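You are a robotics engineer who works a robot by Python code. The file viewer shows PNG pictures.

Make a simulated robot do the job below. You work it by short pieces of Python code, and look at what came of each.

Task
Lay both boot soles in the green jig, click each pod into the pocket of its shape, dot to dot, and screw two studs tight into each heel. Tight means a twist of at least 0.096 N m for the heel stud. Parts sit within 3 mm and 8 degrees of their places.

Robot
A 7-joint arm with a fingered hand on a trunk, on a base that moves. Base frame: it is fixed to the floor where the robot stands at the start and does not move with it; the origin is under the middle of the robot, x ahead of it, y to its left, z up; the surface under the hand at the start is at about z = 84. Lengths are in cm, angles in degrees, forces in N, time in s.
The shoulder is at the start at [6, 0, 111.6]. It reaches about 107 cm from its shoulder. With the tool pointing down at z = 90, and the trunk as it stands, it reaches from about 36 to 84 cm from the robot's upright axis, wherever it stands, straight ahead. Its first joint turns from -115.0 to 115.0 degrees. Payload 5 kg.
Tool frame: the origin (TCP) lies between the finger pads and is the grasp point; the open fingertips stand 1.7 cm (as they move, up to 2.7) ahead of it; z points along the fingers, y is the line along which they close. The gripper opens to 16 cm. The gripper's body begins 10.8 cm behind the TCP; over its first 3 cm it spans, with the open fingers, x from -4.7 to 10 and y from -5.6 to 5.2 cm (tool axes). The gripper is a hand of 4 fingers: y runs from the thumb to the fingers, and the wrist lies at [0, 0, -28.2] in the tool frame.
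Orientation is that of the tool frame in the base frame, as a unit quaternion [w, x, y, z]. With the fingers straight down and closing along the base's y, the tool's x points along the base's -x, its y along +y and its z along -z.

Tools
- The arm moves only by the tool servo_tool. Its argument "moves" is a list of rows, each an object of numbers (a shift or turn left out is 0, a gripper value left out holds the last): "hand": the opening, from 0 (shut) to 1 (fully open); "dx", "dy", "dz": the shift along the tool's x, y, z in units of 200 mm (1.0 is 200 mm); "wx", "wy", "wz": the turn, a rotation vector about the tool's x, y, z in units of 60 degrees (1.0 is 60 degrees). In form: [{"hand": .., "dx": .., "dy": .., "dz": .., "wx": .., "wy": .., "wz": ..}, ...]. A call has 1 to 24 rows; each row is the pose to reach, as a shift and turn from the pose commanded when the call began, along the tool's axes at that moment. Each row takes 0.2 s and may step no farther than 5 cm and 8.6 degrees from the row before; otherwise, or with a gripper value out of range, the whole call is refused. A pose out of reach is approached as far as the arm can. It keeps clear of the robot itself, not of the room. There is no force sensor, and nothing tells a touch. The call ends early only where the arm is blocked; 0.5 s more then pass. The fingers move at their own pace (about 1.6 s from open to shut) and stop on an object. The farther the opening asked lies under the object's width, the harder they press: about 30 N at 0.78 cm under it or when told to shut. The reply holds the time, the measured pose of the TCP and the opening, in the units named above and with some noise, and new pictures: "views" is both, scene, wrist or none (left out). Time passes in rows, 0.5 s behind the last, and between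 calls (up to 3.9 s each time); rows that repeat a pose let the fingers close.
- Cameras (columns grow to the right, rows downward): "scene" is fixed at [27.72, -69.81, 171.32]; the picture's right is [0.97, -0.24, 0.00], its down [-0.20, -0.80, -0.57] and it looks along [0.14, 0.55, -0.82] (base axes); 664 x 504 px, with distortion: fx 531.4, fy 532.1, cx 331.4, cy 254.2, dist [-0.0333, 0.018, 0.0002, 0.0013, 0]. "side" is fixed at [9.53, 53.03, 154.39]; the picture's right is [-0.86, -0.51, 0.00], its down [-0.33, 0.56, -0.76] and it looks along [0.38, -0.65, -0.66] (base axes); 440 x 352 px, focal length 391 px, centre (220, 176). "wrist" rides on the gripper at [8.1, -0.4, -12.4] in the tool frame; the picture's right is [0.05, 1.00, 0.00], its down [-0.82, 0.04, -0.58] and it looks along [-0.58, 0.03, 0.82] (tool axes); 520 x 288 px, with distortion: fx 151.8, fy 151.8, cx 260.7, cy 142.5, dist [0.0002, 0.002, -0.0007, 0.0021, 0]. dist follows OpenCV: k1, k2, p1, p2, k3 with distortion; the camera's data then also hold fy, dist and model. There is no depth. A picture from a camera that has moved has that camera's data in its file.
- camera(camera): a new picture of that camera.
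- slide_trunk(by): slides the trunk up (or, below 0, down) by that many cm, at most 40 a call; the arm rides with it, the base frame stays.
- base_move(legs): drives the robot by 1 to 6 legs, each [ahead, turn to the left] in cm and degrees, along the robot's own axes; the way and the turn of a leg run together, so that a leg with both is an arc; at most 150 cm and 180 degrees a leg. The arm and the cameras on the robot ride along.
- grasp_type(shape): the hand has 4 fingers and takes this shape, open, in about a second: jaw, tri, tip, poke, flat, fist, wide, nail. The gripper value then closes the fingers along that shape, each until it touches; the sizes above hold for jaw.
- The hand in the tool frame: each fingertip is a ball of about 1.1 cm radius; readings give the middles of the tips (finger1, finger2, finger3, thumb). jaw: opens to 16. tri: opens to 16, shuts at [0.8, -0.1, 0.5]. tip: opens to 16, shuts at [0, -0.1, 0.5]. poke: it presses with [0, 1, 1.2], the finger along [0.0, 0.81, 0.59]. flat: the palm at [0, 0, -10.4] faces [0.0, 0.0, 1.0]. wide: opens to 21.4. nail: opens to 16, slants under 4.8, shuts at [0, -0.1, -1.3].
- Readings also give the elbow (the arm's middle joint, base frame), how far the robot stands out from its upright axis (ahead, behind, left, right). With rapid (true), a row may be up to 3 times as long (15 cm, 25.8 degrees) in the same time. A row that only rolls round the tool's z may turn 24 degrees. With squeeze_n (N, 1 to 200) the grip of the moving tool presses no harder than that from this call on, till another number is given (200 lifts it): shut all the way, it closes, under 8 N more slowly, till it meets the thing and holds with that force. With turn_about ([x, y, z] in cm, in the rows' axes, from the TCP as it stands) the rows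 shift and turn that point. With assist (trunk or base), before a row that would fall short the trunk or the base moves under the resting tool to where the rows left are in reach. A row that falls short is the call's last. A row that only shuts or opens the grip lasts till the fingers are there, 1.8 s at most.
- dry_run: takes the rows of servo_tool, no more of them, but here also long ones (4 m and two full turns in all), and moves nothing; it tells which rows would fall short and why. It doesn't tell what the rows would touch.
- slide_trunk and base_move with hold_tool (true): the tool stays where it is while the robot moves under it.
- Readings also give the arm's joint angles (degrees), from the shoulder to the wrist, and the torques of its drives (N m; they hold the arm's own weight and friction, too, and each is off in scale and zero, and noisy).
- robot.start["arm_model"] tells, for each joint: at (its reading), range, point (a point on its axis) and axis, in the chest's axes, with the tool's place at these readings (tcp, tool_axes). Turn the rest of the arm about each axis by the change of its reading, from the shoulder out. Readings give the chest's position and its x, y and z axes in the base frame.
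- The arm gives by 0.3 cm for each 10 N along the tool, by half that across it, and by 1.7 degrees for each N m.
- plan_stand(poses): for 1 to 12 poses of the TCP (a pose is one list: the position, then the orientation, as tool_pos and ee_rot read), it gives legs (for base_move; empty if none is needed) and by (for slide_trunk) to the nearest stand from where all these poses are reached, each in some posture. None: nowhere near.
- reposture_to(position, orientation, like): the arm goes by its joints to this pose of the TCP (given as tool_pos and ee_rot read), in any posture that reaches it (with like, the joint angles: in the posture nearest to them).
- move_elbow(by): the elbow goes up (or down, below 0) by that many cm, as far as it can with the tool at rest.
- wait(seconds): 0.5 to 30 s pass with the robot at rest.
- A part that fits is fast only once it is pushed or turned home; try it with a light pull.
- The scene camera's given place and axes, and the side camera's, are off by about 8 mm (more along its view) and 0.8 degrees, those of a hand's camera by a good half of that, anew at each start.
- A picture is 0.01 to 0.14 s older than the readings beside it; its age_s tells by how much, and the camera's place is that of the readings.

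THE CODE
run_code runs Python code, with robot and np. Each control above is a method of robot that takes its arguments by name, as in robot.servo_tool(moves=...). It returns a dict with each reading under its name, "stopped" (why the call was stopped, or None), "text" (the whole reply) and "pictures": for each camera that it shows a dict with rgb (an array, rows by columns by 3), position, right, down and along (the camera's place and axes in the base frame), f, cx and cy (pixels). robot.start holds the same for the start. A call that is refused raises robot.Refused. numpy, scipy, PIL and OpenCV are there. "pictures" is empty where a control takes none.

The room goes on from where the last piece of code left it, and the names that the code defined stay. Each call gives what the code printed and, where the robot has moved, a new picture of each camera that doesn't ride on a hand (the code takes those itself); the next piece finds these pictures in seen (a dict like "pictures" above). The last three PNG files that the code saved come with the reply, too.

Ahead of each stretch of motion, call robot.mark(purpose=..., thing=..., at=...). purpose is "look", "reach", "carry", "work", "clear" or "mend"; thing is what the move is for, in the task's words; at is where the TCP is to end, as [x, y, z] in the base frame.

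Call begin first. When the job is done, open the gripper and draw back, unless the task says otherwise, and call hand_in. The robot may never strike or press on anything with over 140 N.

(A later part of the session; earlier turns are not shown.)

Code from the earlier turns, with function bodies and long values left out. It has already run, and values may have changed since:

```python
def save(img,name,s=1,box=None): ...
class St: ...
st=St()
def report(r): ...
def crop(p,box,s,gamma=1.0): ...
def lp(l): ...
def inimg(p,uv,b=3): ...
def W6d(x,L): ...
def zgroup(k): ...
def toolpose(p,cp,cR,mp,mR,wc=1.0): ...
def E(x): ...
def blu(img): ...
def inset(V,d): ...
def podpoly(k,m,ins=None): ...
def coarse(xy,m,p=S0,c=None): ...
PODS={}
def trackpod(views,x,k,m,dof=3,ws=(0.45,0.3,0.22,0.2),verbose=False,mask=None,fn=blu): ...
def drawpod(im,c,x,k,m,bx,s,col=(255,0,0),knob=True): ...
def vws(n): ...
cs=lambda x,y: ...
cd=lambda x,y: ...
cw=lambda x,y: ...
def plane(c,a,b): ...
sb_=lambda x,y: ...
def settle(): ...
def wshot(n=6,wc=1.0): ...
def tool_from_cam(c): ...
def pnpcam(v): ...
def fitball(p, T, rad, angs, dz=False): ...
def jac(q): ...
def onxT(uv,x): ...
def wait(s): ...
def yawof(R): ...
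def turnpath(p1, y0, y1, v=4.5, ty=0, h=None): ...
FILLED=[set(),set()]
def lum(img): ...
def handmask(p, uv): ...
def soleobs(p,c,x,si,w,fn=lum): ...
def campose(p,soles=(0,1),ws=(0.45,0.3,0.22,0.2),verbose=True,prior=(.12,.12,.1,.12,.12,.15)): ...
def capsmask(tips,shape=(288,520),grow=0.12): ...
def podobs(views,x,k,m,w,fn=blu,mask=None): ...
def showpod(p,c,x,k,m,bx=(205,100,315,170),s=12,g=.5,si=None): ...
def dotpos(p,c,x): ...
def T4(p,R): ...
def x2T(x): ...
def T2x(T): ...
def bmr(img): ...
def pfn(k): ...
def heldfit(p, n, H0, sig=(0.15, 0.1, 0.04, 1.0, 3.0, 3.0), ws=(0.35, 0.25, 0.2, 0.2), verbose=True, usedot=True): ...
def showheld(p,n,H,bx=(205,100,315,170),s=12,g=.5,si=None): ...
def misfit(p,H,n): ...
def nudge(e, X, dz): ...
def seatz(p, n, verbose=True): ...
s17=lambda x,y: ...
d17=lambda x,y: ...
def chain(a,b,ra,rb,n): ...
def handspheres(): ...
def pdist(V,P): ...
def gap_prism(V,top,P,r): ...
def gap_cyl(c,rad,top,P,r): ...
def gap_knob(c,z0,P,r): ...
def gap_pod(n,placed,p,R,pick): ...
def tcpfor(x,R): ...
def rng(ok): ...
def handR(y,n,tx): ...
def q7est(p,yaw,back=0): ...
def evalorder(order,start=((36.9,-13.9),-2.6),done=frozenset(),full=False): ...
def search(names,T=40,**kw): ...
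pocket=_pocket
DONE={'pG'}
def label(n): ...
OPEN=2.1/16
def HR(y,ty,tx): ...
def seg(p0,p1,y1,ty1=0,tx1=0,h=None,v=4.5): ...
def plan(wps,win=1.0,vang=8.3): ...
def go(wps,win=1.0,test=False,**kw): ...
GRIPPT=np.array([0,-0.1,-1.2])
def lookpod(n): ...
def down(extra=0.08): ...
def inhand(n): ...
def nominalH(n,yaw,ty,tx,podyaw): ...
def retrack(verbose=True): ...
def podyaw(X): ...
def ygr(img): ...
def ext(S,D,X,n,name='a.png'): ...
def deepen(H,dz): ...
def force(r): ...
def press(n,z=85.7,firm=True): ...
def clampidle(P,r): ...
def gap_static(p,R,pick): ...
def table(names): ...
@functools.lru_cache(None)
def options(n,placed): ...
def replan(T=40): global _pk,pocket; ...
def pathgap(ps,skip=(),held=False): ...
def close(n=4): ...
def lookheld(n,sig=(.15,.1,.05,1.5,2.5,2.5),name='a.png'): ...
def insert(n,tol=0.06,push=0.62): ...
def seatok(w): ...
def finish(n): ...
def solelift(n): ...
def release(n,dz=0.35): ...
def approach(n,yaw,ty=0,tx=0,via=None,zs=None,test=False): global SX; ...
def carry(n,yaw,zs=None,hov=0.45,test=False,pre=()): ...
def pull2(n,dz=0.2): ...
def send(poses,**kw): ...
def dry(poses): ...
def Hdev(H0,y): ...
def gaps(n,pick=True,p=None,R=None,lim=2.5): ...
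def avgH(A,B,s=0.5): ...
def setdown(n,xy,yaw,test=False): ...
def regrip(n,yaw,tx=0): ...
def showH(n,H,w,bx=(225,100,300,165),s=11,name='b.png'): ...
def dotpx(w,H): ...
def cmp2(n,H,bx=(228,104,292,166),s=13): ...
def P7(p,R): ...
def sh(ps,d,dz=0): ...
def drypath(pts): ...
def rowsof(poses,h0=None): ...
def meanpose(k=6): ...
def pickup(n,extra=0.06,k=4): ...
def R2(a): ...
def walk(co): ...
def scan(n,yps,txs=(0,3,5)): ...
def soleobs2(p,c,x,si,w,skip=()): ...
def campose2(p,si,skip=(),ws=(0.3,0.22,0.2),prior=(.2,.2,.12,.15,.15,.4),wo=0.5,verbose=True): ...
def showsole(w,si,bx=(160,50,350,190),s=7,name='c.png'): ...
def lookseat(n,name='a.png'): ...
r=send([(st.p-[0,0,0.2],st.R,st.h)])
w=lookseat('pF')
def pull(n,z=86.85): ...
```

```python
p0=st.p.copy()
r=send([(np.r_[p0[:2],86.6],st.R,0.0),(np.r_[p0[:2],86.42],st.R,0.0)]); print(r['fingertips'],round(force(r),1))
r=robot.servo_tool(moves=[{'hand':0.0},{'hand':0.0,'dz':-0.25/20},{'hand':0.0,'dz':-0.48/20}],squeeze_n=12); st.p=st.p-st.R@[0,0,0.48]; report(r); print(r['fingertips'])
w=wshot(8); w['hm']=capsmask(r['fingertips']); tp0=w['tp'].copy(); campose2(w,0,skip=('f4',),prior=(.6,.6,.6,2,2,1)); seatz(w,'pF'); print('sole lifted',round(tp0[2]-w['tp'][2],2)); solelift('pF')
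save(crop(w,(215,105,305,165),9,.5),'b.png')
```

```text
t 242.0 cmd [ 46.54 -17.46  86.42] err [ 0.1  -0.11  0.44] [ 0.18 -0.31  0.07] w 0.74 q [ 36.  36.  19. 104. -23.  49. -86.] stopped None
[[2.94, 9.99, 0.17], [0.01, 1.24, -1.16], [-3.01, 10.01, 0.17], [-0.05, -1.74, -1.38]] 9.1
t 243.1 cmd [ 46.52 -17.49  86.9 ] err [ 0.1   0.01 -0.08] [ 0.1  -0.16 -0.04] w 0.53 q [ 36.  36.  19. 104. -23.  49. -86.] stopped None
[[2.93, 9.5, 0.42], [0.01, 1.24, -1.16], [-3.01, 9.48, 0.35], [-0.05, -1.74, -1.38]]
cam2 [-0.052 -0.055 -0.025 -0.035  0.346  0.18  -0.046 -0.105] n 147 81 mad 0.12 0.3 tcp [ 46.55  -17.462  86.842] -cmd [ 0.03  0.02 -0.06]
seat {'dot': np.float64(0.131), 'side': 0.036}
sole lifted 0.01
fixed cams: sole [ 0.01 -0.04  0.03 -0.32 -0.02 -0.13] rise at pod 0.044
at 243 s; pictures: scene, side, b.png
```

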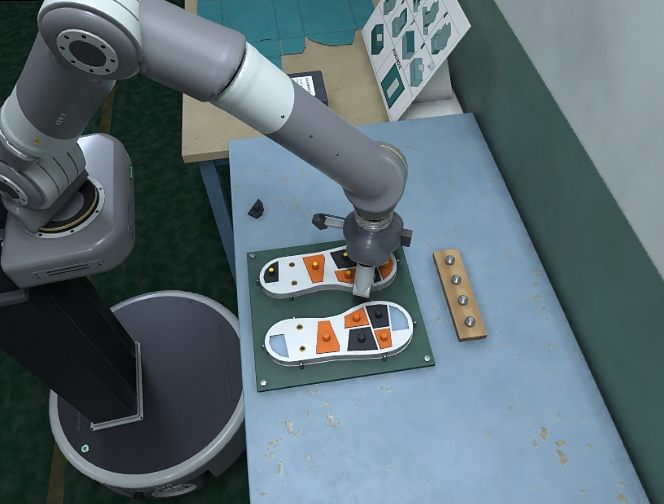

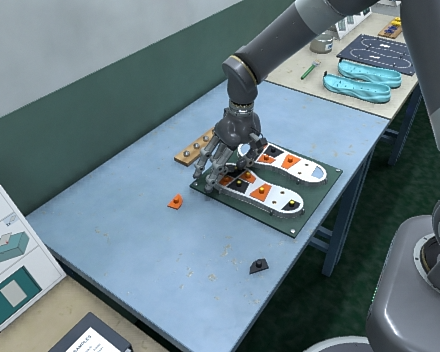

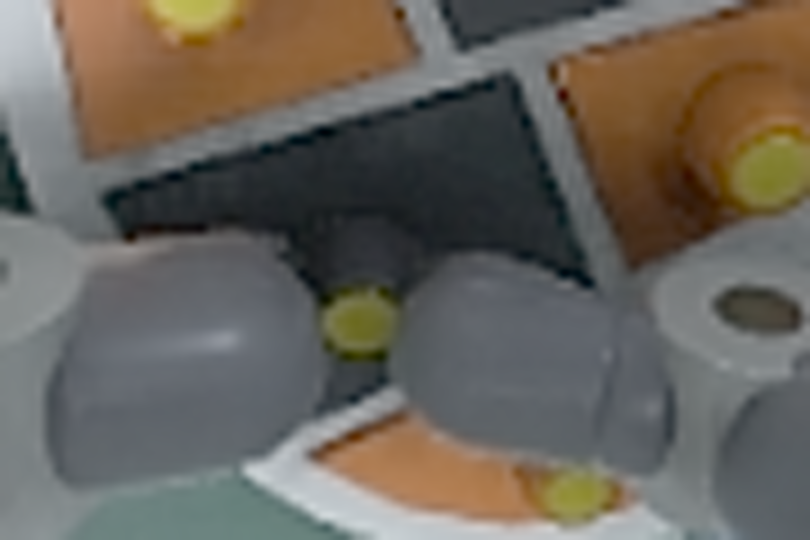

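```python
def knobtool(n,w):
    K=pocket(n)[:3]+[0,0,1.62]; return w['tR'].T@(K-w['tp'])
kt=knobtool('pF',w); print(kt)
def retest(n,w,lift=0.42,z=86.46):
    K=pocket(n)[:3]+[0,0,1.62]; dv=K-(w['tp']+w['tR']@GRIPPT); p1=np.r_[st.p[:2]+dv[:2],st.p[2]+z-w['tp'][2]]; print('dv',dv)
    robot.mark(purpose='work',thing=label(n),at=[float(a) for a in p1])
    r=send([(st.p,st.R,1.7/16),(st.p+(p1-st.p)*.3,st.R,1.7/16),(p1,st.R,1.7/16)],squeeze_n=30); print(r['fingertips'])
    r=close(3); si=0 if PODS[n]['m']==1 else 1
    w0=wshot(4); w0['hm']=capsmask(r['fingertips']); campose2(w0,si,skip=(PODS[n]['k'],),prior=(.3,.3,.3,.3,.3,.4))
    st.zoff=0; z1=st.p[2]+lift
    r=send([(st.p+[0,0,lift*s],st.R,st.h) for s in(.5,1)]); print('F',round(force(r),1),r['fingertips'])
    w=wshot(8); w['hm']=capsmask(r['fingertips']); tp0=w['tp'].copy(); campose2(w,si,skip=(PODS[n]['k'],),prior=(.6,.6,.6,2,2,1)); seatz(w,n); print('sole lifted at the pod by about',round(tp0[2]-w['tp'][2],2)); solelift(n); st.w=w
    save(np.hstack([crop(w0,(215,105,305,165),9,.5),crop(w,(215,105,305,165),9,.5)]),'b.png')
retest('pF',w)
```

```text
[ 0.089 -0.129 -0.784]
dv [-0.076  0.046 -0.417]
t 244.7 cmd [ 46.44 -17.44  86.52] err [ 0.16 -0.2   0.17] [ 0.07 -0.28  0.06] w 1.73 q [ 36.  36.  19. 104. -23.  48. -86.] stopped None
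[[3.01, 12.43, -1.42], [-0.02, 1.81, -1.23], [-2.98, 12.29, -1.46], [0.02, -2.14, -1.52]]
t 246.0 cmd [ 46.44 -17.44  86.52] err [ 0.16 -0.16  0.12] [ 0.13 -0.05 -0.04] w 0.95 q [ 36.  36.  19. 104. -23.  48. -86.] stopped None
[[2.96, 11.21, -0.57], [0.0, 1.39, -1.24], [-2.94, 11.19, -0.5], [0.02, -1.75, -1.51]] [-0.45, -22.24, 2.46, -8.53, 0.21, 0.01, 0.15]
cam2 [-0.026 -0.055  0.    -0.087  0.138  0.059 -0.023 -0.14 ] n 142 82 mad 0.12 0.29 tcp [ 46.451 -17.484  86.547] -cmd [ 0.01 -0.05  0.03]
t 246.9 cmd [ 46.44 -17.44  86.94] err [-0.   -0.07  0.05] [ 0.02 -0.02 -0.04] w 0.76 q [ 36.  35.  19. 104. -23.  49. -86.] stopped None
F 0.9 [[3.07, 10.86, -0.18], [-0.01, 1.3, -1.16], [-3.03, 10.21, 0.1], [0.0, -1.73, -1.42]]
cam2 [-0.094 -0.086  0.042 -0.087  0.335  0.119 -0.01  -0.131] n 146 81 mad 0.12 0.31 tcp [ 46.473 -17.454  86.896] -cmd [ 0.03 -0.02 -0.04]
seat {'dot': np.float64(0.056), 'side': 0.026}
sole lifted at the pod by about 0.07
fixed cams: sole [ 0.01 -0.04  0.03 -0.33  0.   -0.18] rise at pod 0.039
at 247 s; pictures: scene, side, b.png
```

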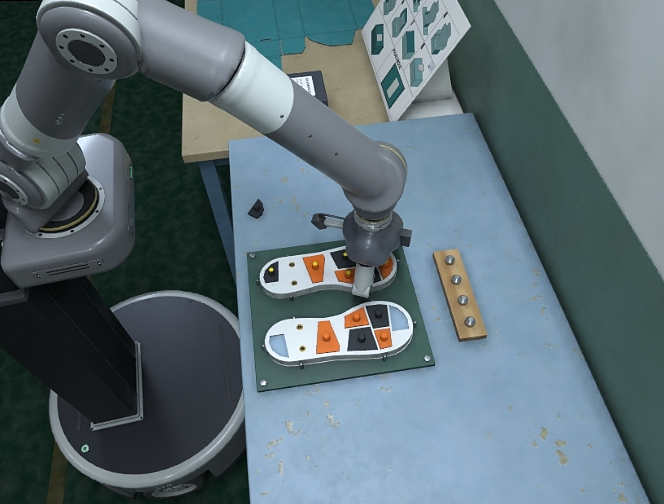

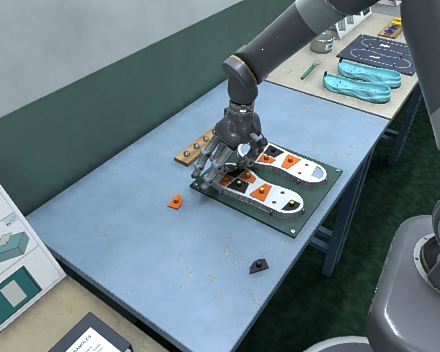

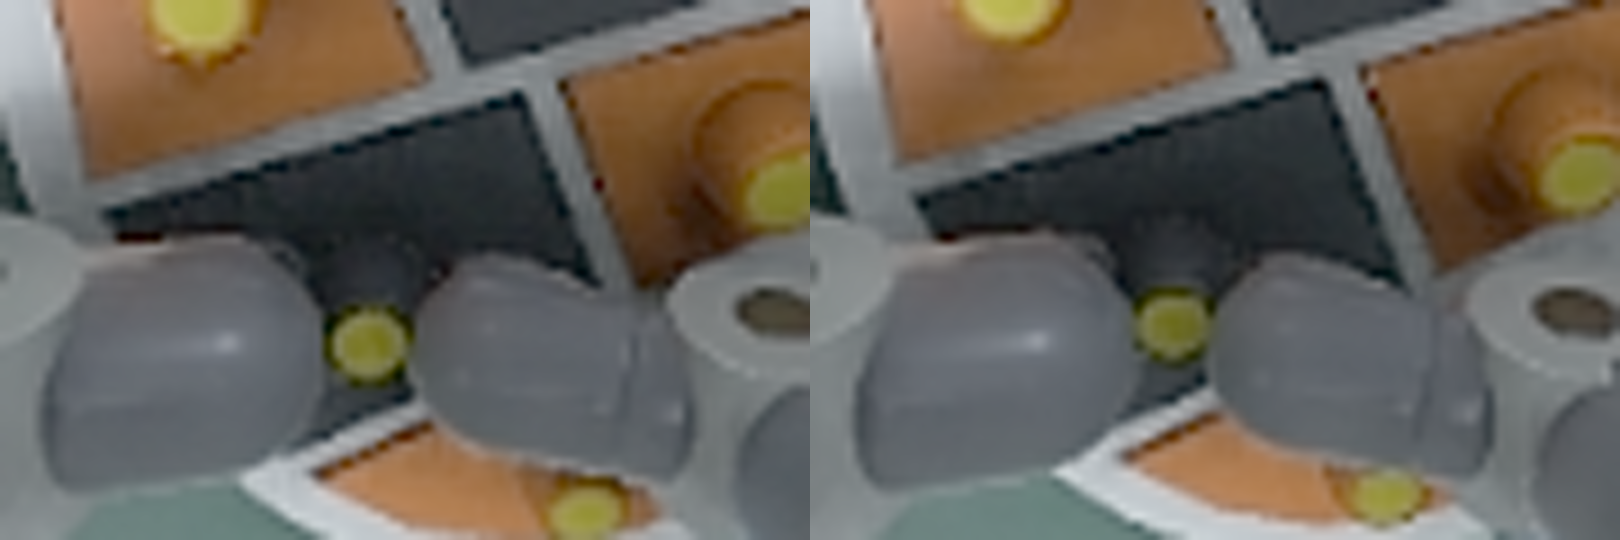

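```python
FILLED[0].add('f4'); DONE.add('pF')
p0=st.p.copy()
r=send([(np.r_[p0[:2],86.45],st.R,0.0),(np.r_[p0[:2],86.1],st.R,0.0)]); print(r['fingertips'],round(force(r),1))
robot.mark(purpose='clear',thing=label('pF'),at=[float(st.p[0]),float(st.p[1]),90.0])
r=send([(np.r_[p0[:2],86.7],st.R,0.0),(np.r_[p0[:2],86.95],st.R,OPEN)],squeeze_n=30); print(r['fingertips'])
ps=approach('qc',-3,test=True); g=pathgap(ps,skip=('qc','pF')); print(g)
assert all(v[0]>0.3 for v in g.values())
w=approach('qc',-3); print(gaps('qc'))
```

```text
t 247.7 cmd [ 46.44 -17.44  86.1 ] err [ 0.21 -0.18  0.55] [ 0.07 -0.28  0.06] w 0.9 q [ 36.  36.  19. 104. -23.  48. -86.] stopped None
[[3.01, 10.07, 0.2], [0.03, 1.28, -1.26], [-3.01, 10.01, 0.27], [-0.05, -1.71, -1.46]] 13.0
t 248.6 cmd [ 46.44 -17.44  86.95] err [ 0.14 -0.13  0.06] [ 0.24 -0.08 -0.04] w 1.2 q [ 36.  35.  19. 104. -23.  49. -86.] stopped None
[[3.01, 10.07, 0.2], [0.01, 1.57, -1.2], [-3.01, 10.01, 0.27], [0.01, -1.97, -1.33]]
9 {} every row is in reach
{'jigh': (1.1, 0), 'pA': (1.28, 0), 'pC': (1.17, 0)}
t 251.0 cmd [54.72 -1.79 86.53] err [ 0.38 -0.16 -0.18] [-0.   -0.11  0.02] w 2.05 q [ 17.  43.  22.  91. -35.  58. -90.] stopped None
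sole 0 [ 39.684 -14.767  -4.785] moved [ 0.   -0.04 -0.16] vs jig [-0.09  0.01  0.1 ] n 400 0.17
sole 1 [ 38.461 -28.376  -4.886] moved [-0.    0.    0.01] vs jig [-0.06  0.14 -0.1 ] n 550 0.16
cam [ 0.08  -0.088  0.04   0.014  0.022  0.047  0.006] n 55 mad 0.14 tcp [54.977 -1.85  86.42 ] -cmd [ 0.25 -0.06 -0.11]
pod [ 54.708  -1.779  83.906   0.      0.    185.778] mad 0.27 69
was [ 54.718  -1.893 187.494]
to grip [-0.263  0.171 -2.094] tips [[3.05, 12.25, -1.19], [-0.05, 2.17, -1.19], [-2.96, 12.35, -1.25], [-0.03, -2.32, -1.36]]
{'plate': 1.62}
at 251 s; pictures: scene, side, a.png
```

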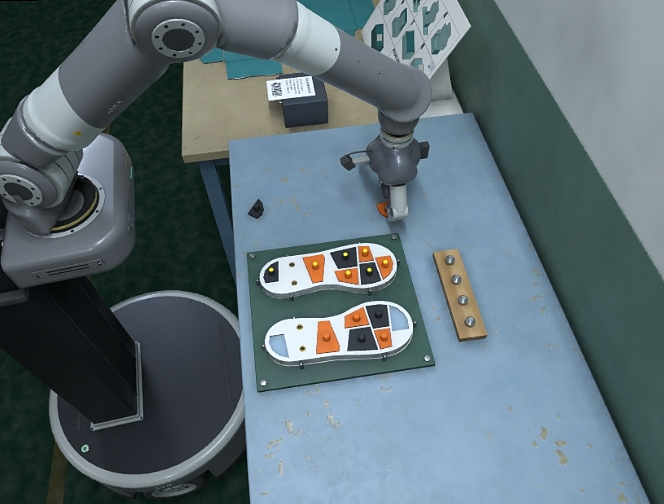

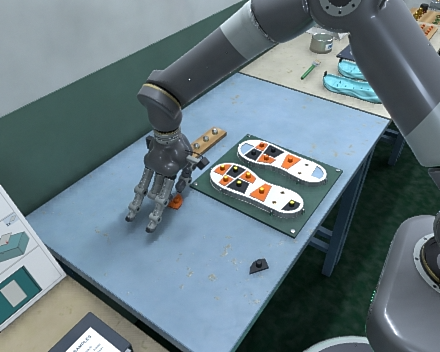

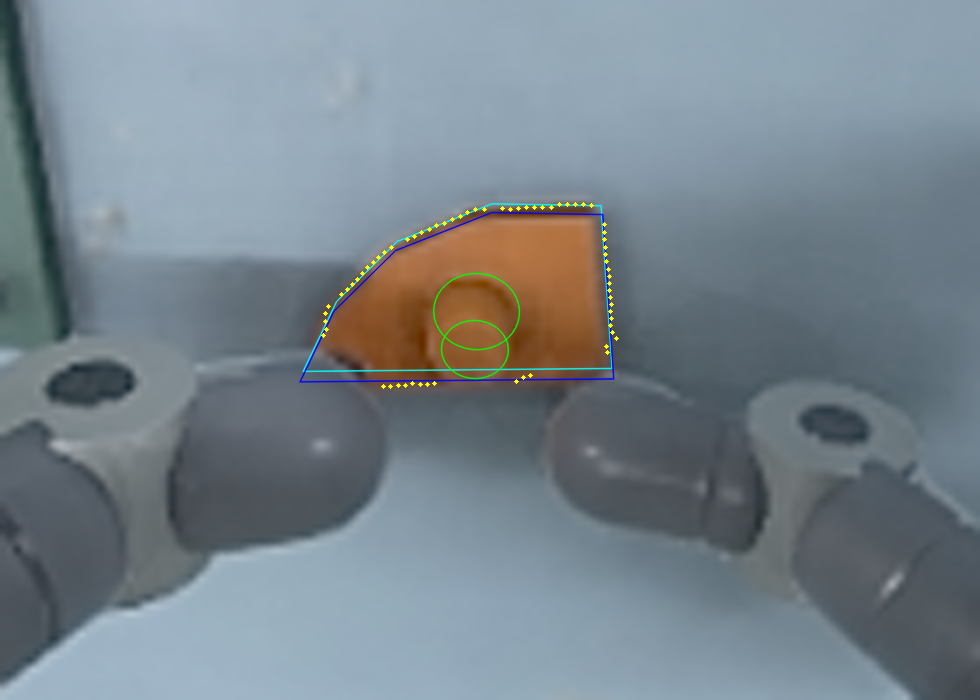

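```python
d=PODS['qc']; x0=st.x.copy(); x0[:3]+=st.R@np.array([-0.09,-0.08,0]); x0[5]=187.5
x=trackpod([(w,w['c'])],x0,d['k'],d['m'],3,ws=(0.25,0.2,0.2),verbose=True,fn=pfn(d['k']))
st.x=x; st.dv=x[:3]+[0,0,1.62]-(w['tp']+w['tR']@GRIPPT); print(st.dv)
save(showpod(w,w['c'],x,d['k'],d['m'],(220,95,300,150),14,.6),'a.png')
```

```text
pod [ 54.808  -1.877  83.906   0.      0.    186.63 ] mad 0.08 71
[-0.163  0.073 -2.094]
at 251 s; pictures: a.png
```

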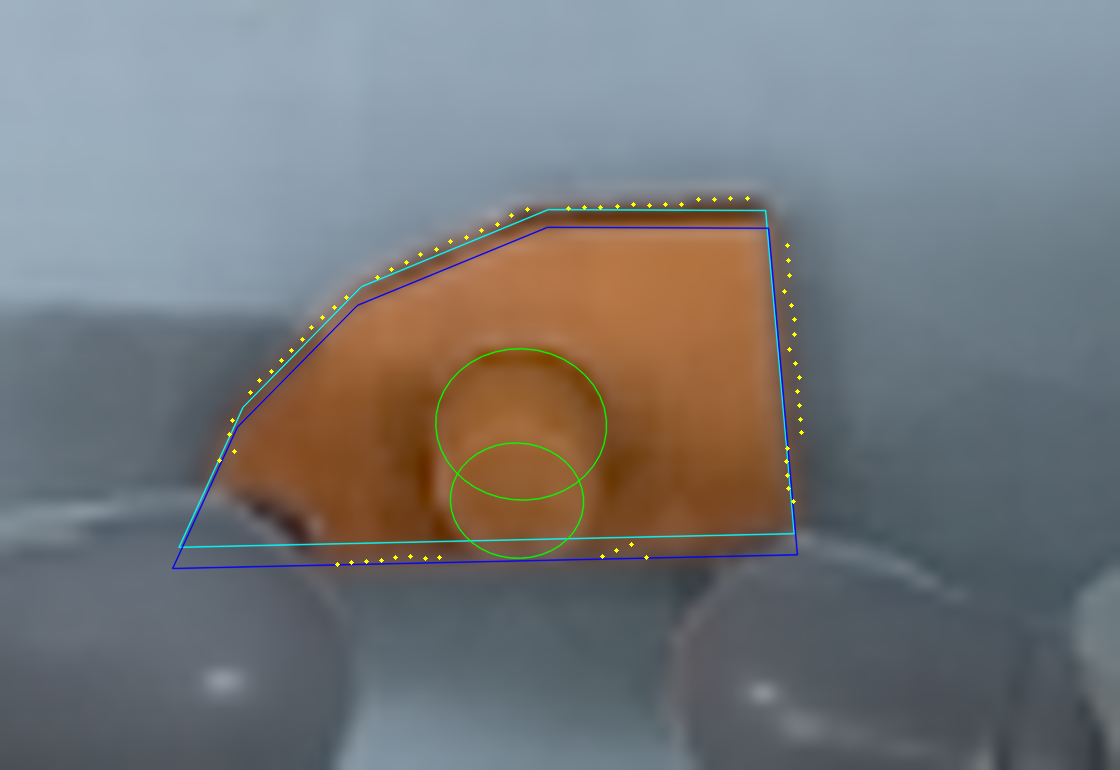

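```python
pickup('qc',k=3); ps=carry('qc',-195,test=True); print(pathgap(ps,skip=('qc',)))
p,R,h=ps[-1]; print(gaps('qc',False,p-[0,0,.9],R))
```

```text
t 252.0 cmd [54.56 -1.72 84.37] err [ 0.19 -0.09 -0.  ] [-0.   -0.11  0.02] w 2.05 q [ 17.  45.  21.  92. -35.  55. -89.] stopped None
[-0.38, -26.58, 3.34, -9.2, 0.1, -0.11, 0.14]
F 1.5
t 253.1 cmd [54.56 -1.72 84.37] err [ 0.19 -0.09 -0.02] [-0.   -0.11  0.02] w 0.83 q [ 17.  45.  21.  92. -35.  55. -89.] stopped None
[[3.02, 11.64, -0.73], [-0.05, 1.3, -1.11], [-3.03, 11.99, -1.08], [-0.03, -1.8, -1.37]] [-0.01, -26.67, 3.43, -9.65, 0.08, -0.09, 0.12]
held dev [-0.09 -0.09 -0.01  0.37  0.58 -0.89  0.01] at [-0.076 -0.2    0.392] mad 0.1 32 sd [0.04 0.02 0.05 1.35 2.3  0.86]
24 {'rapid': True} every row is in reach
{'plate': (1.81, 0), 'jigh': (1.06, 23), 'jigi': (1.77, 23), 'qf': (1.37, 23)}
{'platei': 1.03, 'jigi': 1.29, 'qe': 1.83, 'qf': 0.9}
at 253 s; pictures: scene, side, c.png
```

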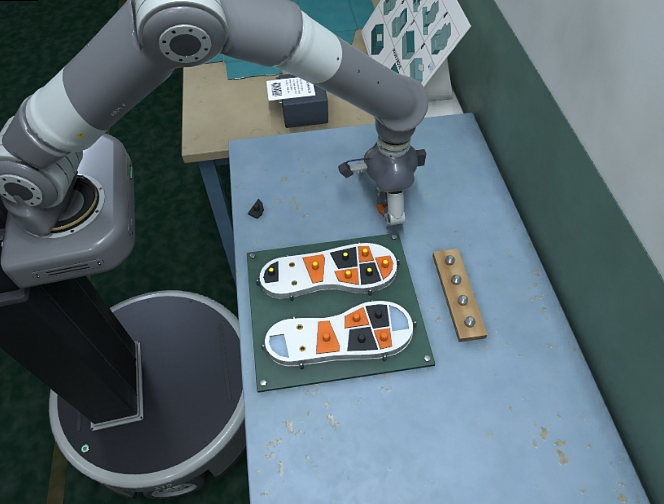

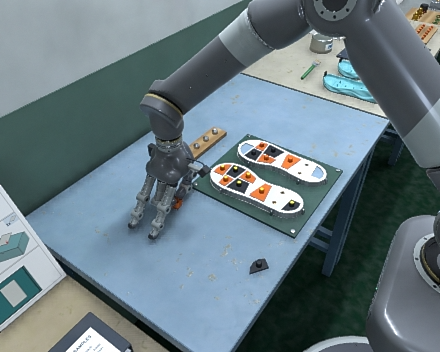

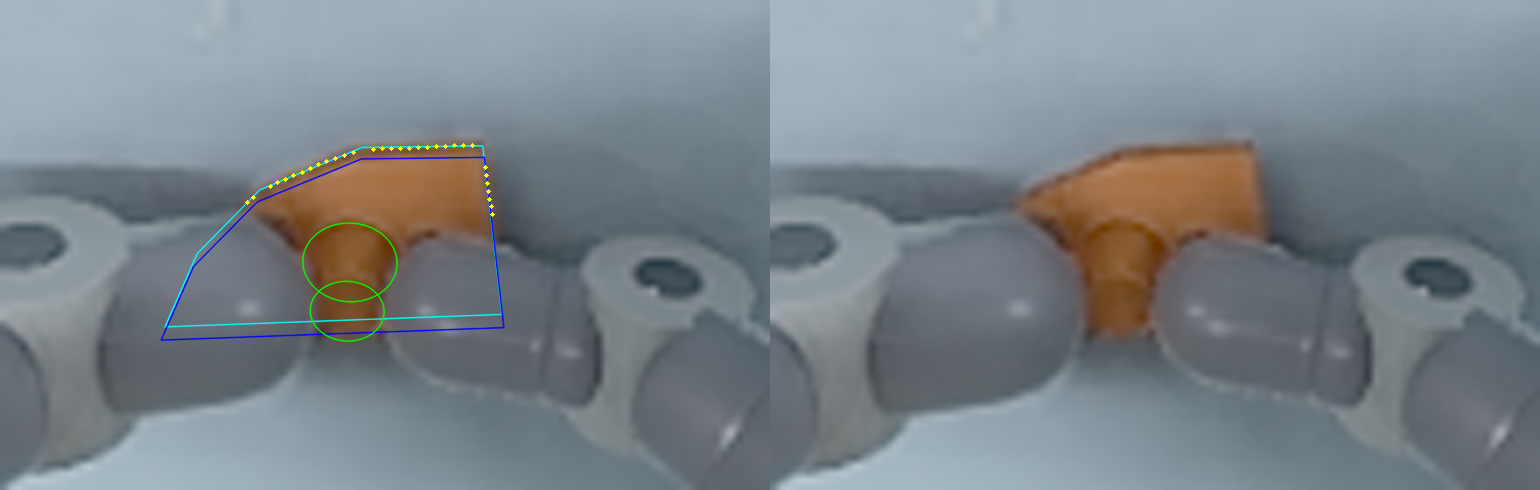

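```python
def lookheld(n,sig=(.15,.1,.05,1.5,2.5,2.5),name='a.png'):
    si=0 if PODS[n]['m']==1 else 1
    w=wshot(8); w['hm']=capsmask(st.r['fingertips']); campose2(w,si,skip=(PODS[n]['k'],))
    H=heldfit(w,n,st.Hpick,(.1,.08,.03,1.5,2.0,2.0)); st.w=w; st.H=H
    st.e,st.X=misfit(w,H,n); misfit(w,st.Hpick,n); st.lastT=T4(w['tp'],w['tR']); save(np.hstack([showheld(w,n,H,s=7,si=si),crop(w,(205,100,315,170),7,.5)]),name); return w
w=carry('qc',-195); showsole(w,1)
```

```text
t 258.5 cmd [ 48.75 -28.46  87.24] err [ 0.26 -0.15 -0.12] [-0.05 -0.34 -0.22] w 0.81 q [ 13.  43. -21.  89.   3.  59.  49.] stopped None
yaw -195.4 [[2.95, 11.04, -0.28], [-0.05, 1.3, -1.11], [-2.98, 10.09, 0.19], [-0.03, -1.8, -1.37]] [-0.45, -26.7, -4.18, -10.19, -0.03, -0.13, 0.09]
cam2 [ 0.032 -0.058  0.032  0.148 -0.003 -0.109 -0.111 -0.029] n 180 100 mad 0.12 0.17 tcp [ 48.942 -28.555  87.123] -cmd [ 0.19 -0.09 -0.12]
held dev [ 0.02  0.01  0.   -0.62  0.24  0.58  0.03] at [-0.052 -0.169  0.392] mad 0.07 32 sd [0.03 0.02 0.03 1.33 1.86 0.8 ]
to go [-0.21   0.13  -0.751  0.667] tilt [-1.1  0.5]
to go [-0.195  0.093 -0.751  0.084] tilt [-1.1 -0.2]
at 259 s; pictures: scene, side, a.png, c.png
```

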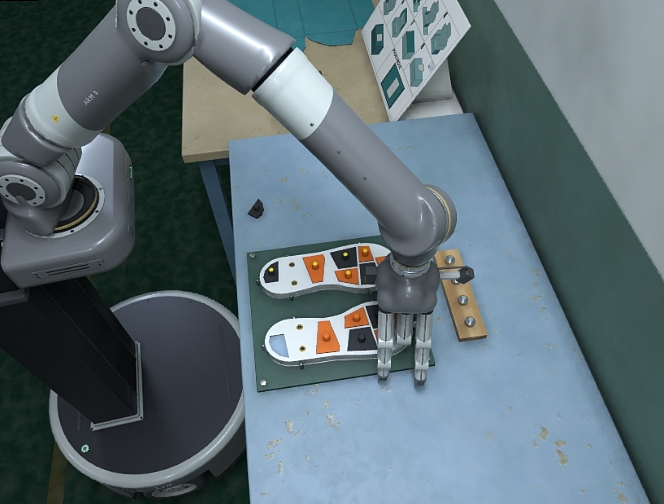

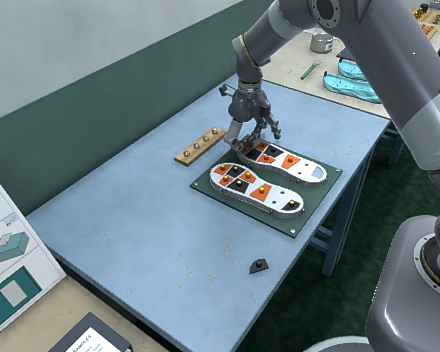

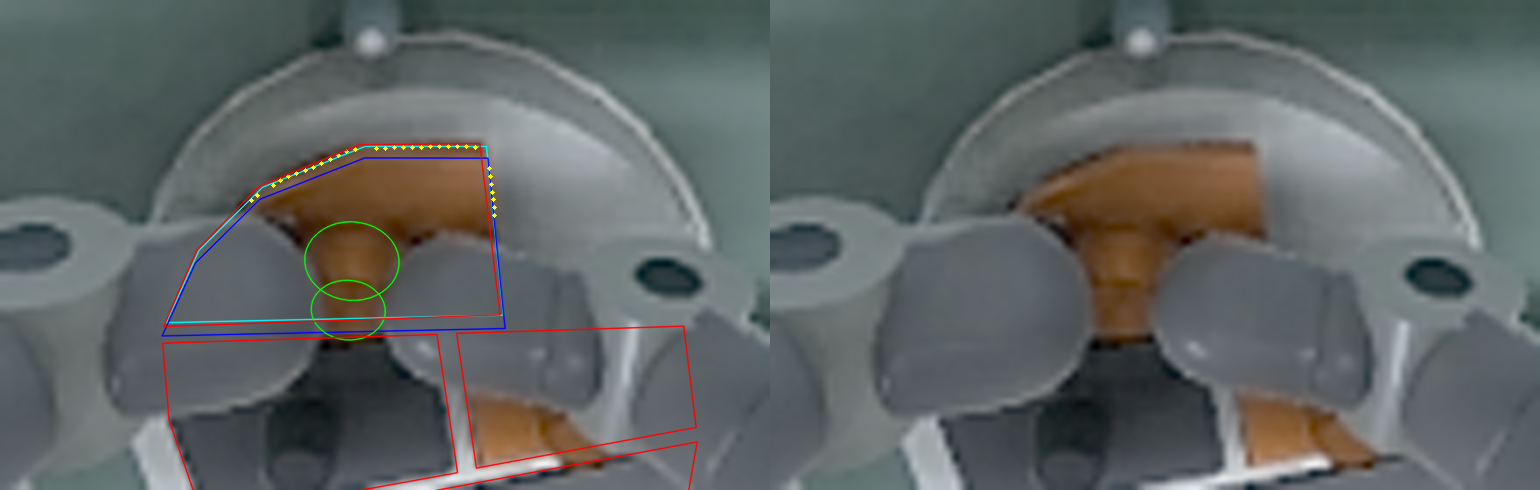

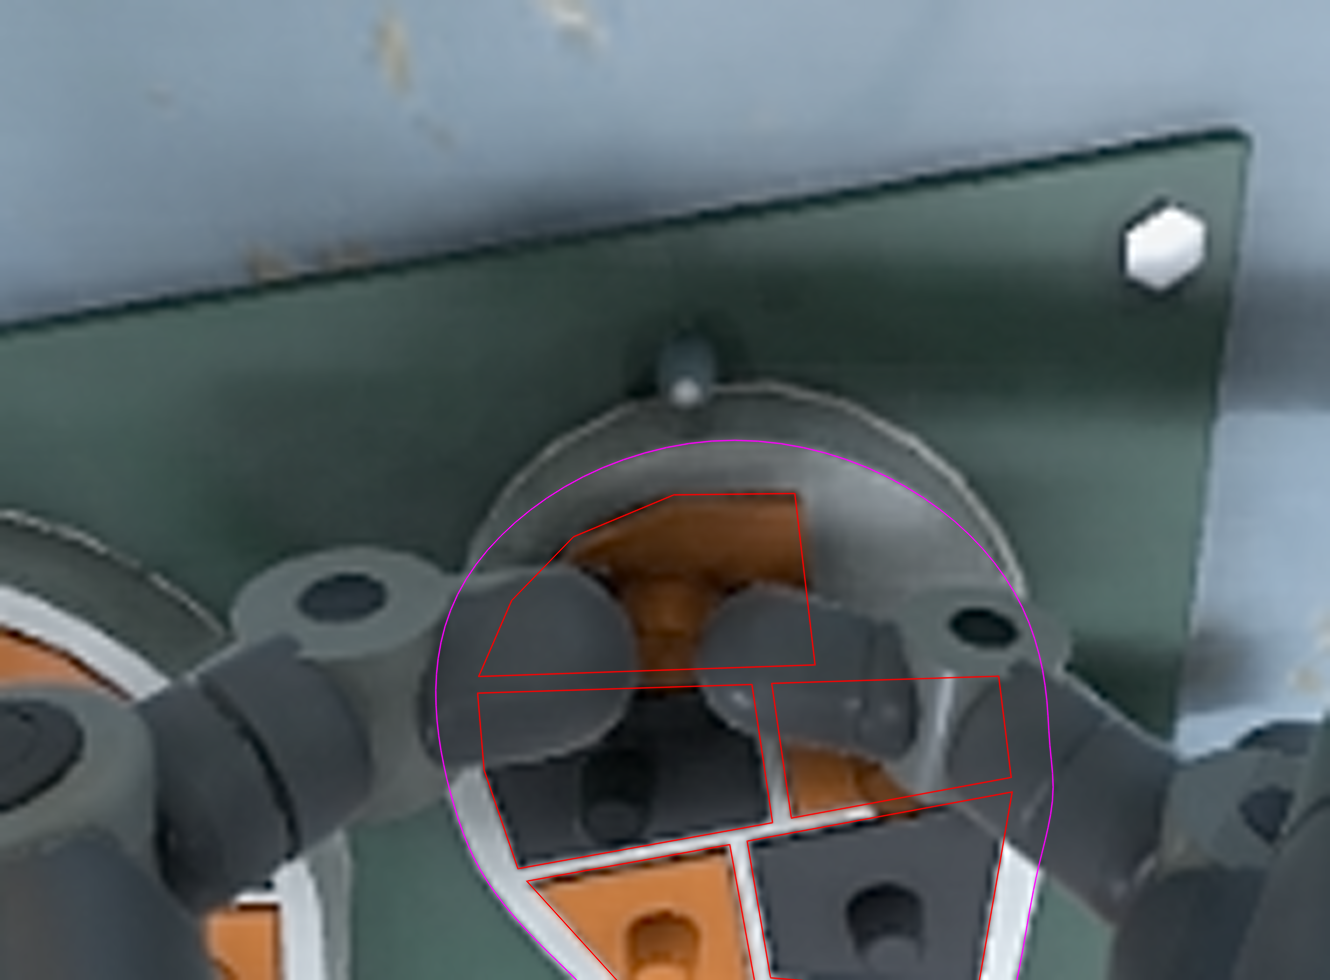

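```python
st.H=avgH(st.H,st.Hpick,0.4); st.e,st.X=misfit(w,st.H,'qc')
insert('qc',push=0.95); w=lookseat('qc')
```

```text
to go [-0.204  0.115 -0.751  0.434] tilt [-1.1  0.2]
t 259.9 cmd [ 48.55 -28.35  85.54] err [ 0.32 -0.2   0.83] [-0.19 -0.55 -0.09] w 1.07 q [ 13.  44. -21.  90.   4.  58.  48.] stopped None
F 16.8 [[2.95, 11.04, -0.28], [-0.02, 1.22, -1.27], [-2.98, 10.09, 0.19], [0.03, -1.83, -1.44]] zoff 0.07
cam2 [ 0.029 -0.018 -0.195  0.172  0.028 -0.117 -0.115  0.022] n 170 89 mad 0.13 0.2 tcp [ 48.802 -28.378  86.402] -cmd [ 0.25 -0.03  0.86]
seat {}
at 260 s; pictures: scene, side, a.png
```

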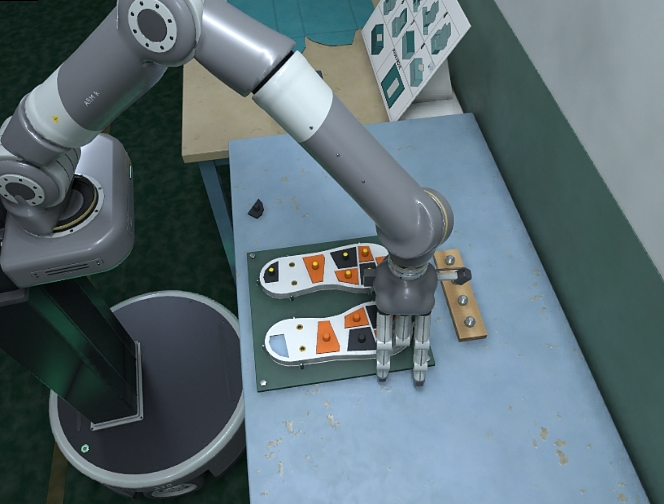

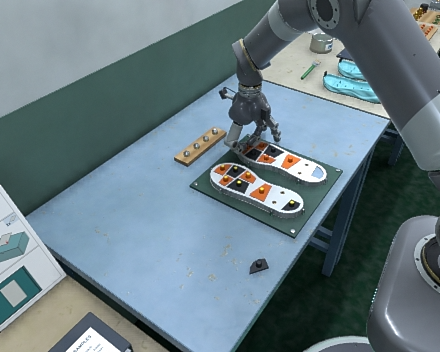

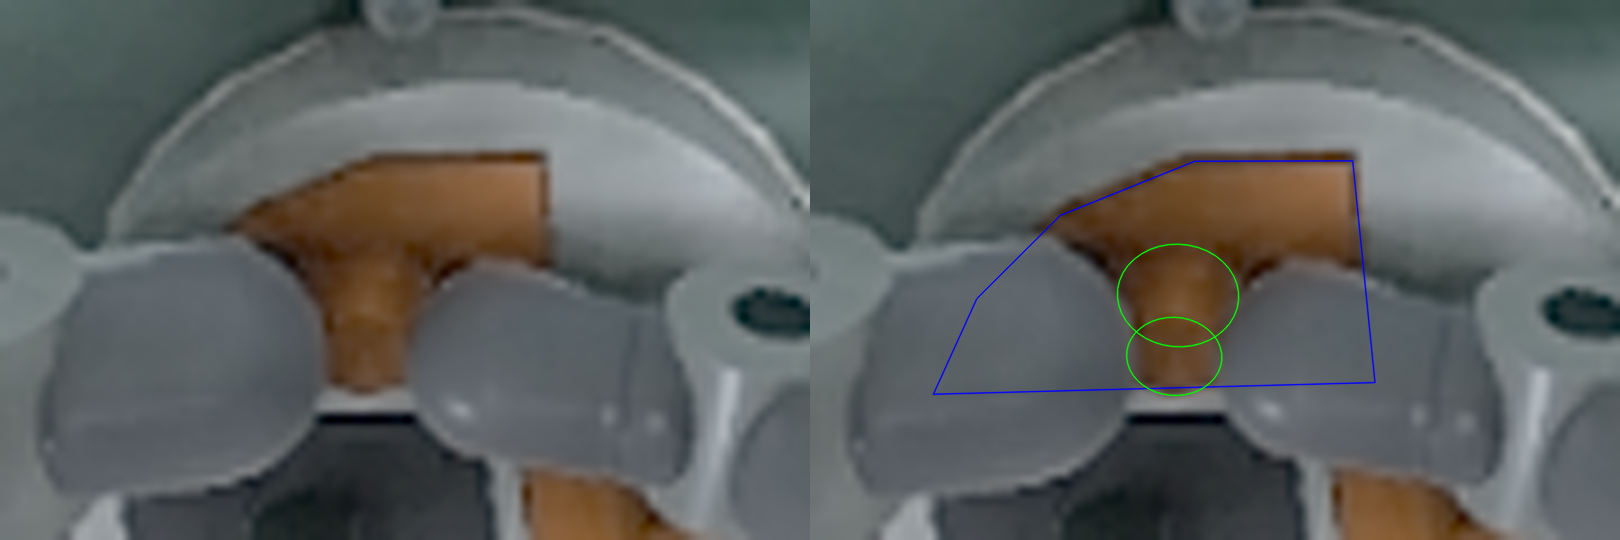

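```python
r=send([(st.p-[0,0,0.22],st.R,st.h)]); print('F',round(force(r),1),r['fingertips']); pull('qc',86.84); solelift('qc')
```

```text
t 260.1 cmd [ 48.55 -28.35  85.32] err [ 0.32 -0.2   1.02] [-0.19 -0.55 -0.09] w 1.08 q [ 13.  44. -21.  90.   4.  58.  48.] stopped None
F 19.7 [[2.95, 11.04, -0.28], [-0.02, 1.22, -1.27], [-2.98, 10.09, 0.19], [0.0, -1.78, -1.66]]
t 261.1 cmd [ 48.55 -28.35  86.91] err [ 0.06 -0.19  0.03] [-0.13 -0.1   0.04] w 0.71 q [ 13.  43. -21.  90.   3.  59.  48.] stopped None
F 0.8 [[2.95, 11.04, -0.28], [-0.06, 1.21, -1.24], [-2.98, 10.09, 0.19], [0.02, -1.7, -1.52]]
cam2 [-0.084 -0.019 -0.084  0.344  0.088 -0.22  -0.122 -0.001] n 173 103 mad 0.12 0.2 tcp [ 48.679 -28.392  86.986] -cmd [ 0.13 -0.05  0.08]
seat {}
sole lifted at the pod by about -0.01
fixed cams: sole [ 0.   -0.04  0.06 -0.34 -0.01 -0.22] rise at pod 0.054
at 261 s; pictures: scene, side, b.png
```

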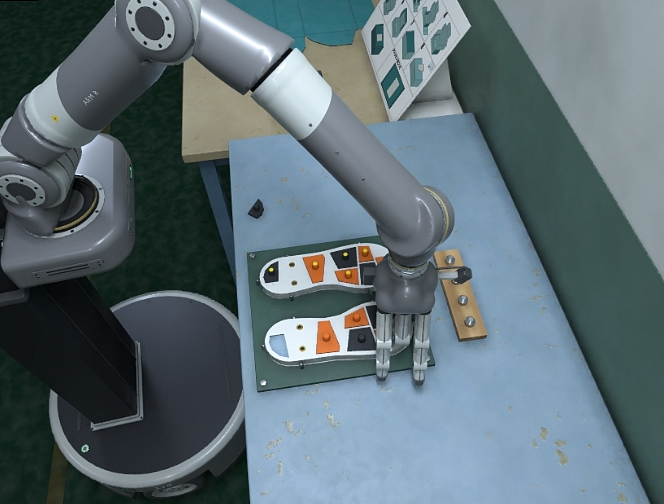

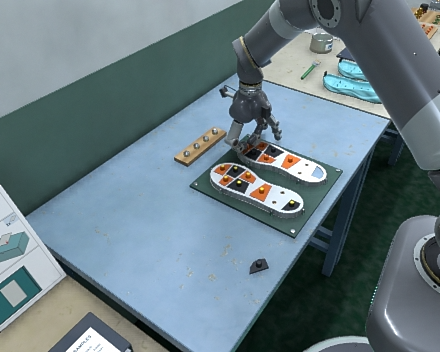

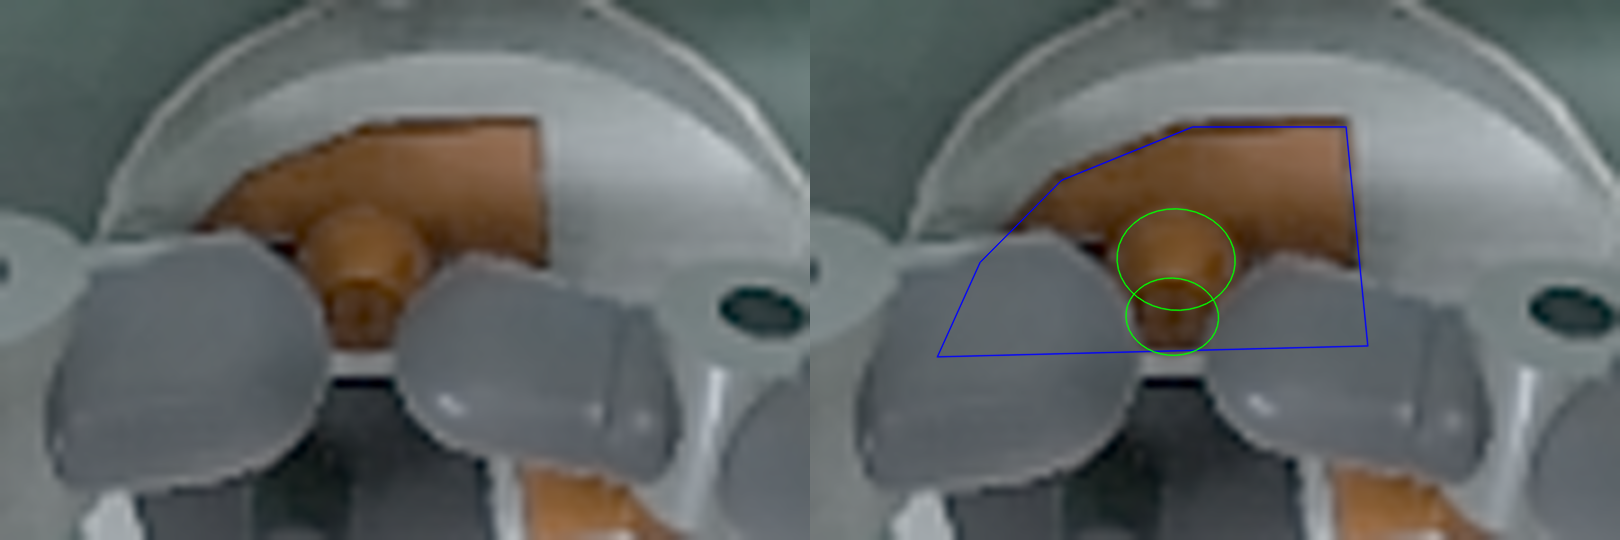

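```python
FILLED[1].add('toe'); DONE.add('qc')
p0=st.p.copy()+[0.05,0,0]
r=send([(np.r_[p0[:2],86.4],st.R,0.0),(np.r_[p0[:2],85.9],st.R,0.0)]); print(r['fingertips'],round(force(r),1))
robot.mark(purpose='clear',thing=label('qc'),at=[float(st.p[0]),float(st.p[1]),90.0])
r=send([(np.r_[p0[:2],86.65],st.R,0.0),(np.r_[p0[:2],86.95],st.R,OPEN)],squeeze_n=30); print(r['fingertips'])
ps=approach('qb',-130,test=True); g=pathgap(ps,skip=('qc','qb')); print(g)
assert all(v[0]>0.3 for v in g.values())
w=approach('qb',-130); print(gaps('qb'))
```

```text
t 261.8 cmd [ 48.6  -28.35  85.9 ] err [ 0.06 -0.14  0.64] [ 0.07 -0.36  0.03] w 1.0 q [ 13.  44. -21.  90.   4.  58.  48.] stopped None
[[2.95, 11.04, -0.28], [0.0, 1.37, -1.32], [-2.98, 10.09, 0.19], [0.01, -1.69, -1.52]] 9.4
t 262.7 cmd [ 48.6  -28.35  86.95] err [ 0.06 -0.12 -0.07] [-0.03 -0.23 -0.09] w 1.43 q [ 13.  43. -21.  90.   3.  59.  48.] stopped None
[[2.95, 11.04, -0.28], [-0.05, 1.57, -1.27], [-2.92, 10.19, 0.16], [-0.03, -1.96, -1.51]]
14 {} every row is in reach
{'jigh': (1.23, 0), 'jigi': (1.8, 0), 'qe': (1.37, 5), 'qf': (1.37, 0), 'qd': (1.24, 4), 'qg': (1.56, 5), 'pB': (1.28, 7), 'pD': (1.55, 8), 'pG': (1.14, 8)}
t 266.1 cmd [28.19  4.99 86.53] err [ 0.29 -0.17  0.05] [ 0.15 -0.06 -0.1 ] w 2.07 q [-13.  14.  -4. 140.  -5.  30.  38.] stopped None
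sole 0 [ 39.684 -14.756  -4.755] moved [0.   0.01 0.03] vs jig [-0.09  0.02  0.13] n 324 0.15
sole 1 [ 38.457 -28.39   -5.018] moved [-0.   -0.01 -0.13] vs jig [-0.06  0.12 -0.23] n 372 0.18
cam [ 0.111 -0.09  -0.01   0.107  0.025 -0.125 -0.011] n 70 mad 0.14 tcp [28.374  5.006 86.516] -cmd [ 0.19  0.02 -0.01]
pod [ 28.01    4.969  83.906   0.      0.    135.231] mad 0.08 81
was [ 28.11    5.051 135.645]
to grip [-0.287 -0.097 -2.19 ] tips [[2.99, 12.4, -1.48], [0.01, 1.98, -1.2], [-3.03, 12.28, -1.34], [0.09, -2.27, -1.44]]
{'platei': 0.83}
at 266 s; pictures: scene, side, a.png
```

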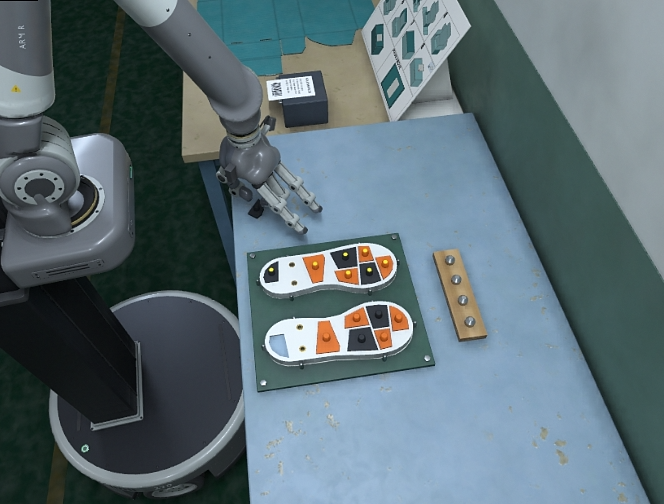

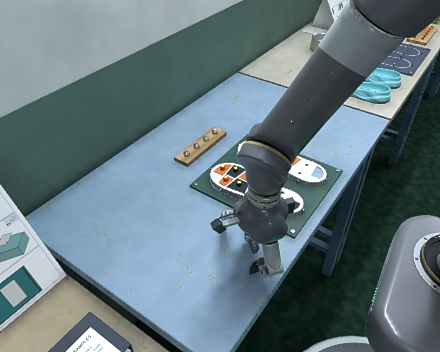

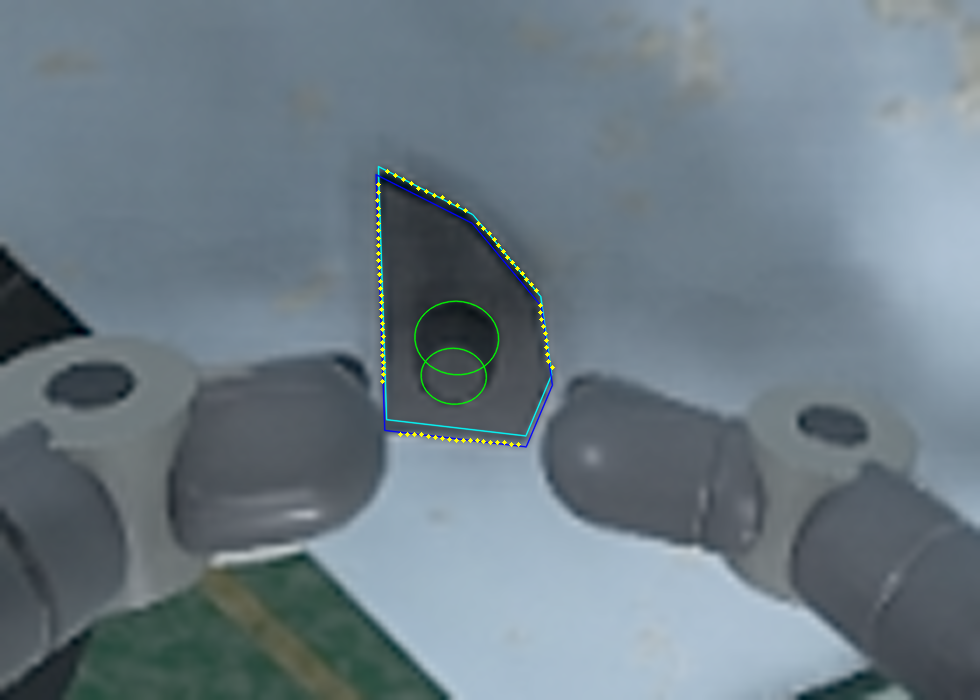

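```python
def down(extra=0.08,h=None):
    p1=st.p+st.dv-[0,0,extra]; r=go([(np.r_[p1[:2],p1[2]+1.4],None,h,0.9),(p1,None,None,0.8)],win=0.6); print(r['joint torques']); return r
def pickup(n,extra=0.06,k=4,h=None):
    st.tq0=np.array(st.r['joint torques']); r=down(extra,h); print('F',round(force(r),1)); r=close(k)
    w=wshot(6); w['hm']=capsmask(r['fingertips']); st.w=w
    st.H0=nominalH(n,st.yaw,st.ty,st.tx,st.x[5]); st.H=heldfit(w,n,st.H0,(.15,.1,.05,1.5,2.5,2.5)); save(np.hstack([showheld(w,n,st.H,s=7),crop(w,(205,100,315,170),7,.5)]),'c.png')
    st.Hpick=st.H.copy(); st.wpick=st.w
    assert 0.6<r['grip_width']<1.35, 'grip?'
pickup('qb',extra=0.04,k=3,h=1.75/16); ps=carry('qb',-270,test=True); print(pathgap(ps,skip=('qb',)))
p,R,h=ps[-1]; print(gaps('qb',False,p-[0,0,.9],R))
```

```text
t 267.4 cmd [27.9   4.89 84.3 ] err [ 0.23 -0.07 -0.11] [ 0.15 -0.06 -0.1 ] w 1.7 q [-12.  17.  -4. 141.  -3.  25.  38.] stopped None
[-0.28, -14.16, -0.35, -5.88, 0.07, -0.16, 0.17]
F -0.0
t 268.5 cmd [27.9   4.89 84.3 ] err [ 0.29 -0.13 -0.06] [-0.01 -0.26 -0.2 ] w 1.24 q [-12.  17.  -4. 141.  -3.  25.  39.] stopped None
[[3.06, 11.4, -0.54], [0.04, 1.61, -1.2], [-3.05, 11.41, -0.5], [-0.01, -1.96, -1.34]] [-0.39, -13.94, -0.1, -4.61, 0.17, 0.38, 0.09]
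held dev [ 0.08  0.19  0.01 -0.75 -1.47  0.07 -0.1 ] at [0.037 0.112 0.412] mad 0.13 53 sd [0.04 0.03 0.05 1.25 1.13 0.66]
24 {} every row is in reach
{'platei': (1.12, 0), 'pE': (1.38, 7), 'jigh': (1.08, 23), 'qa': (1.96, 23)}
{'qa': 1.61}
at 268 s; pictures: scene, side, c.png
```

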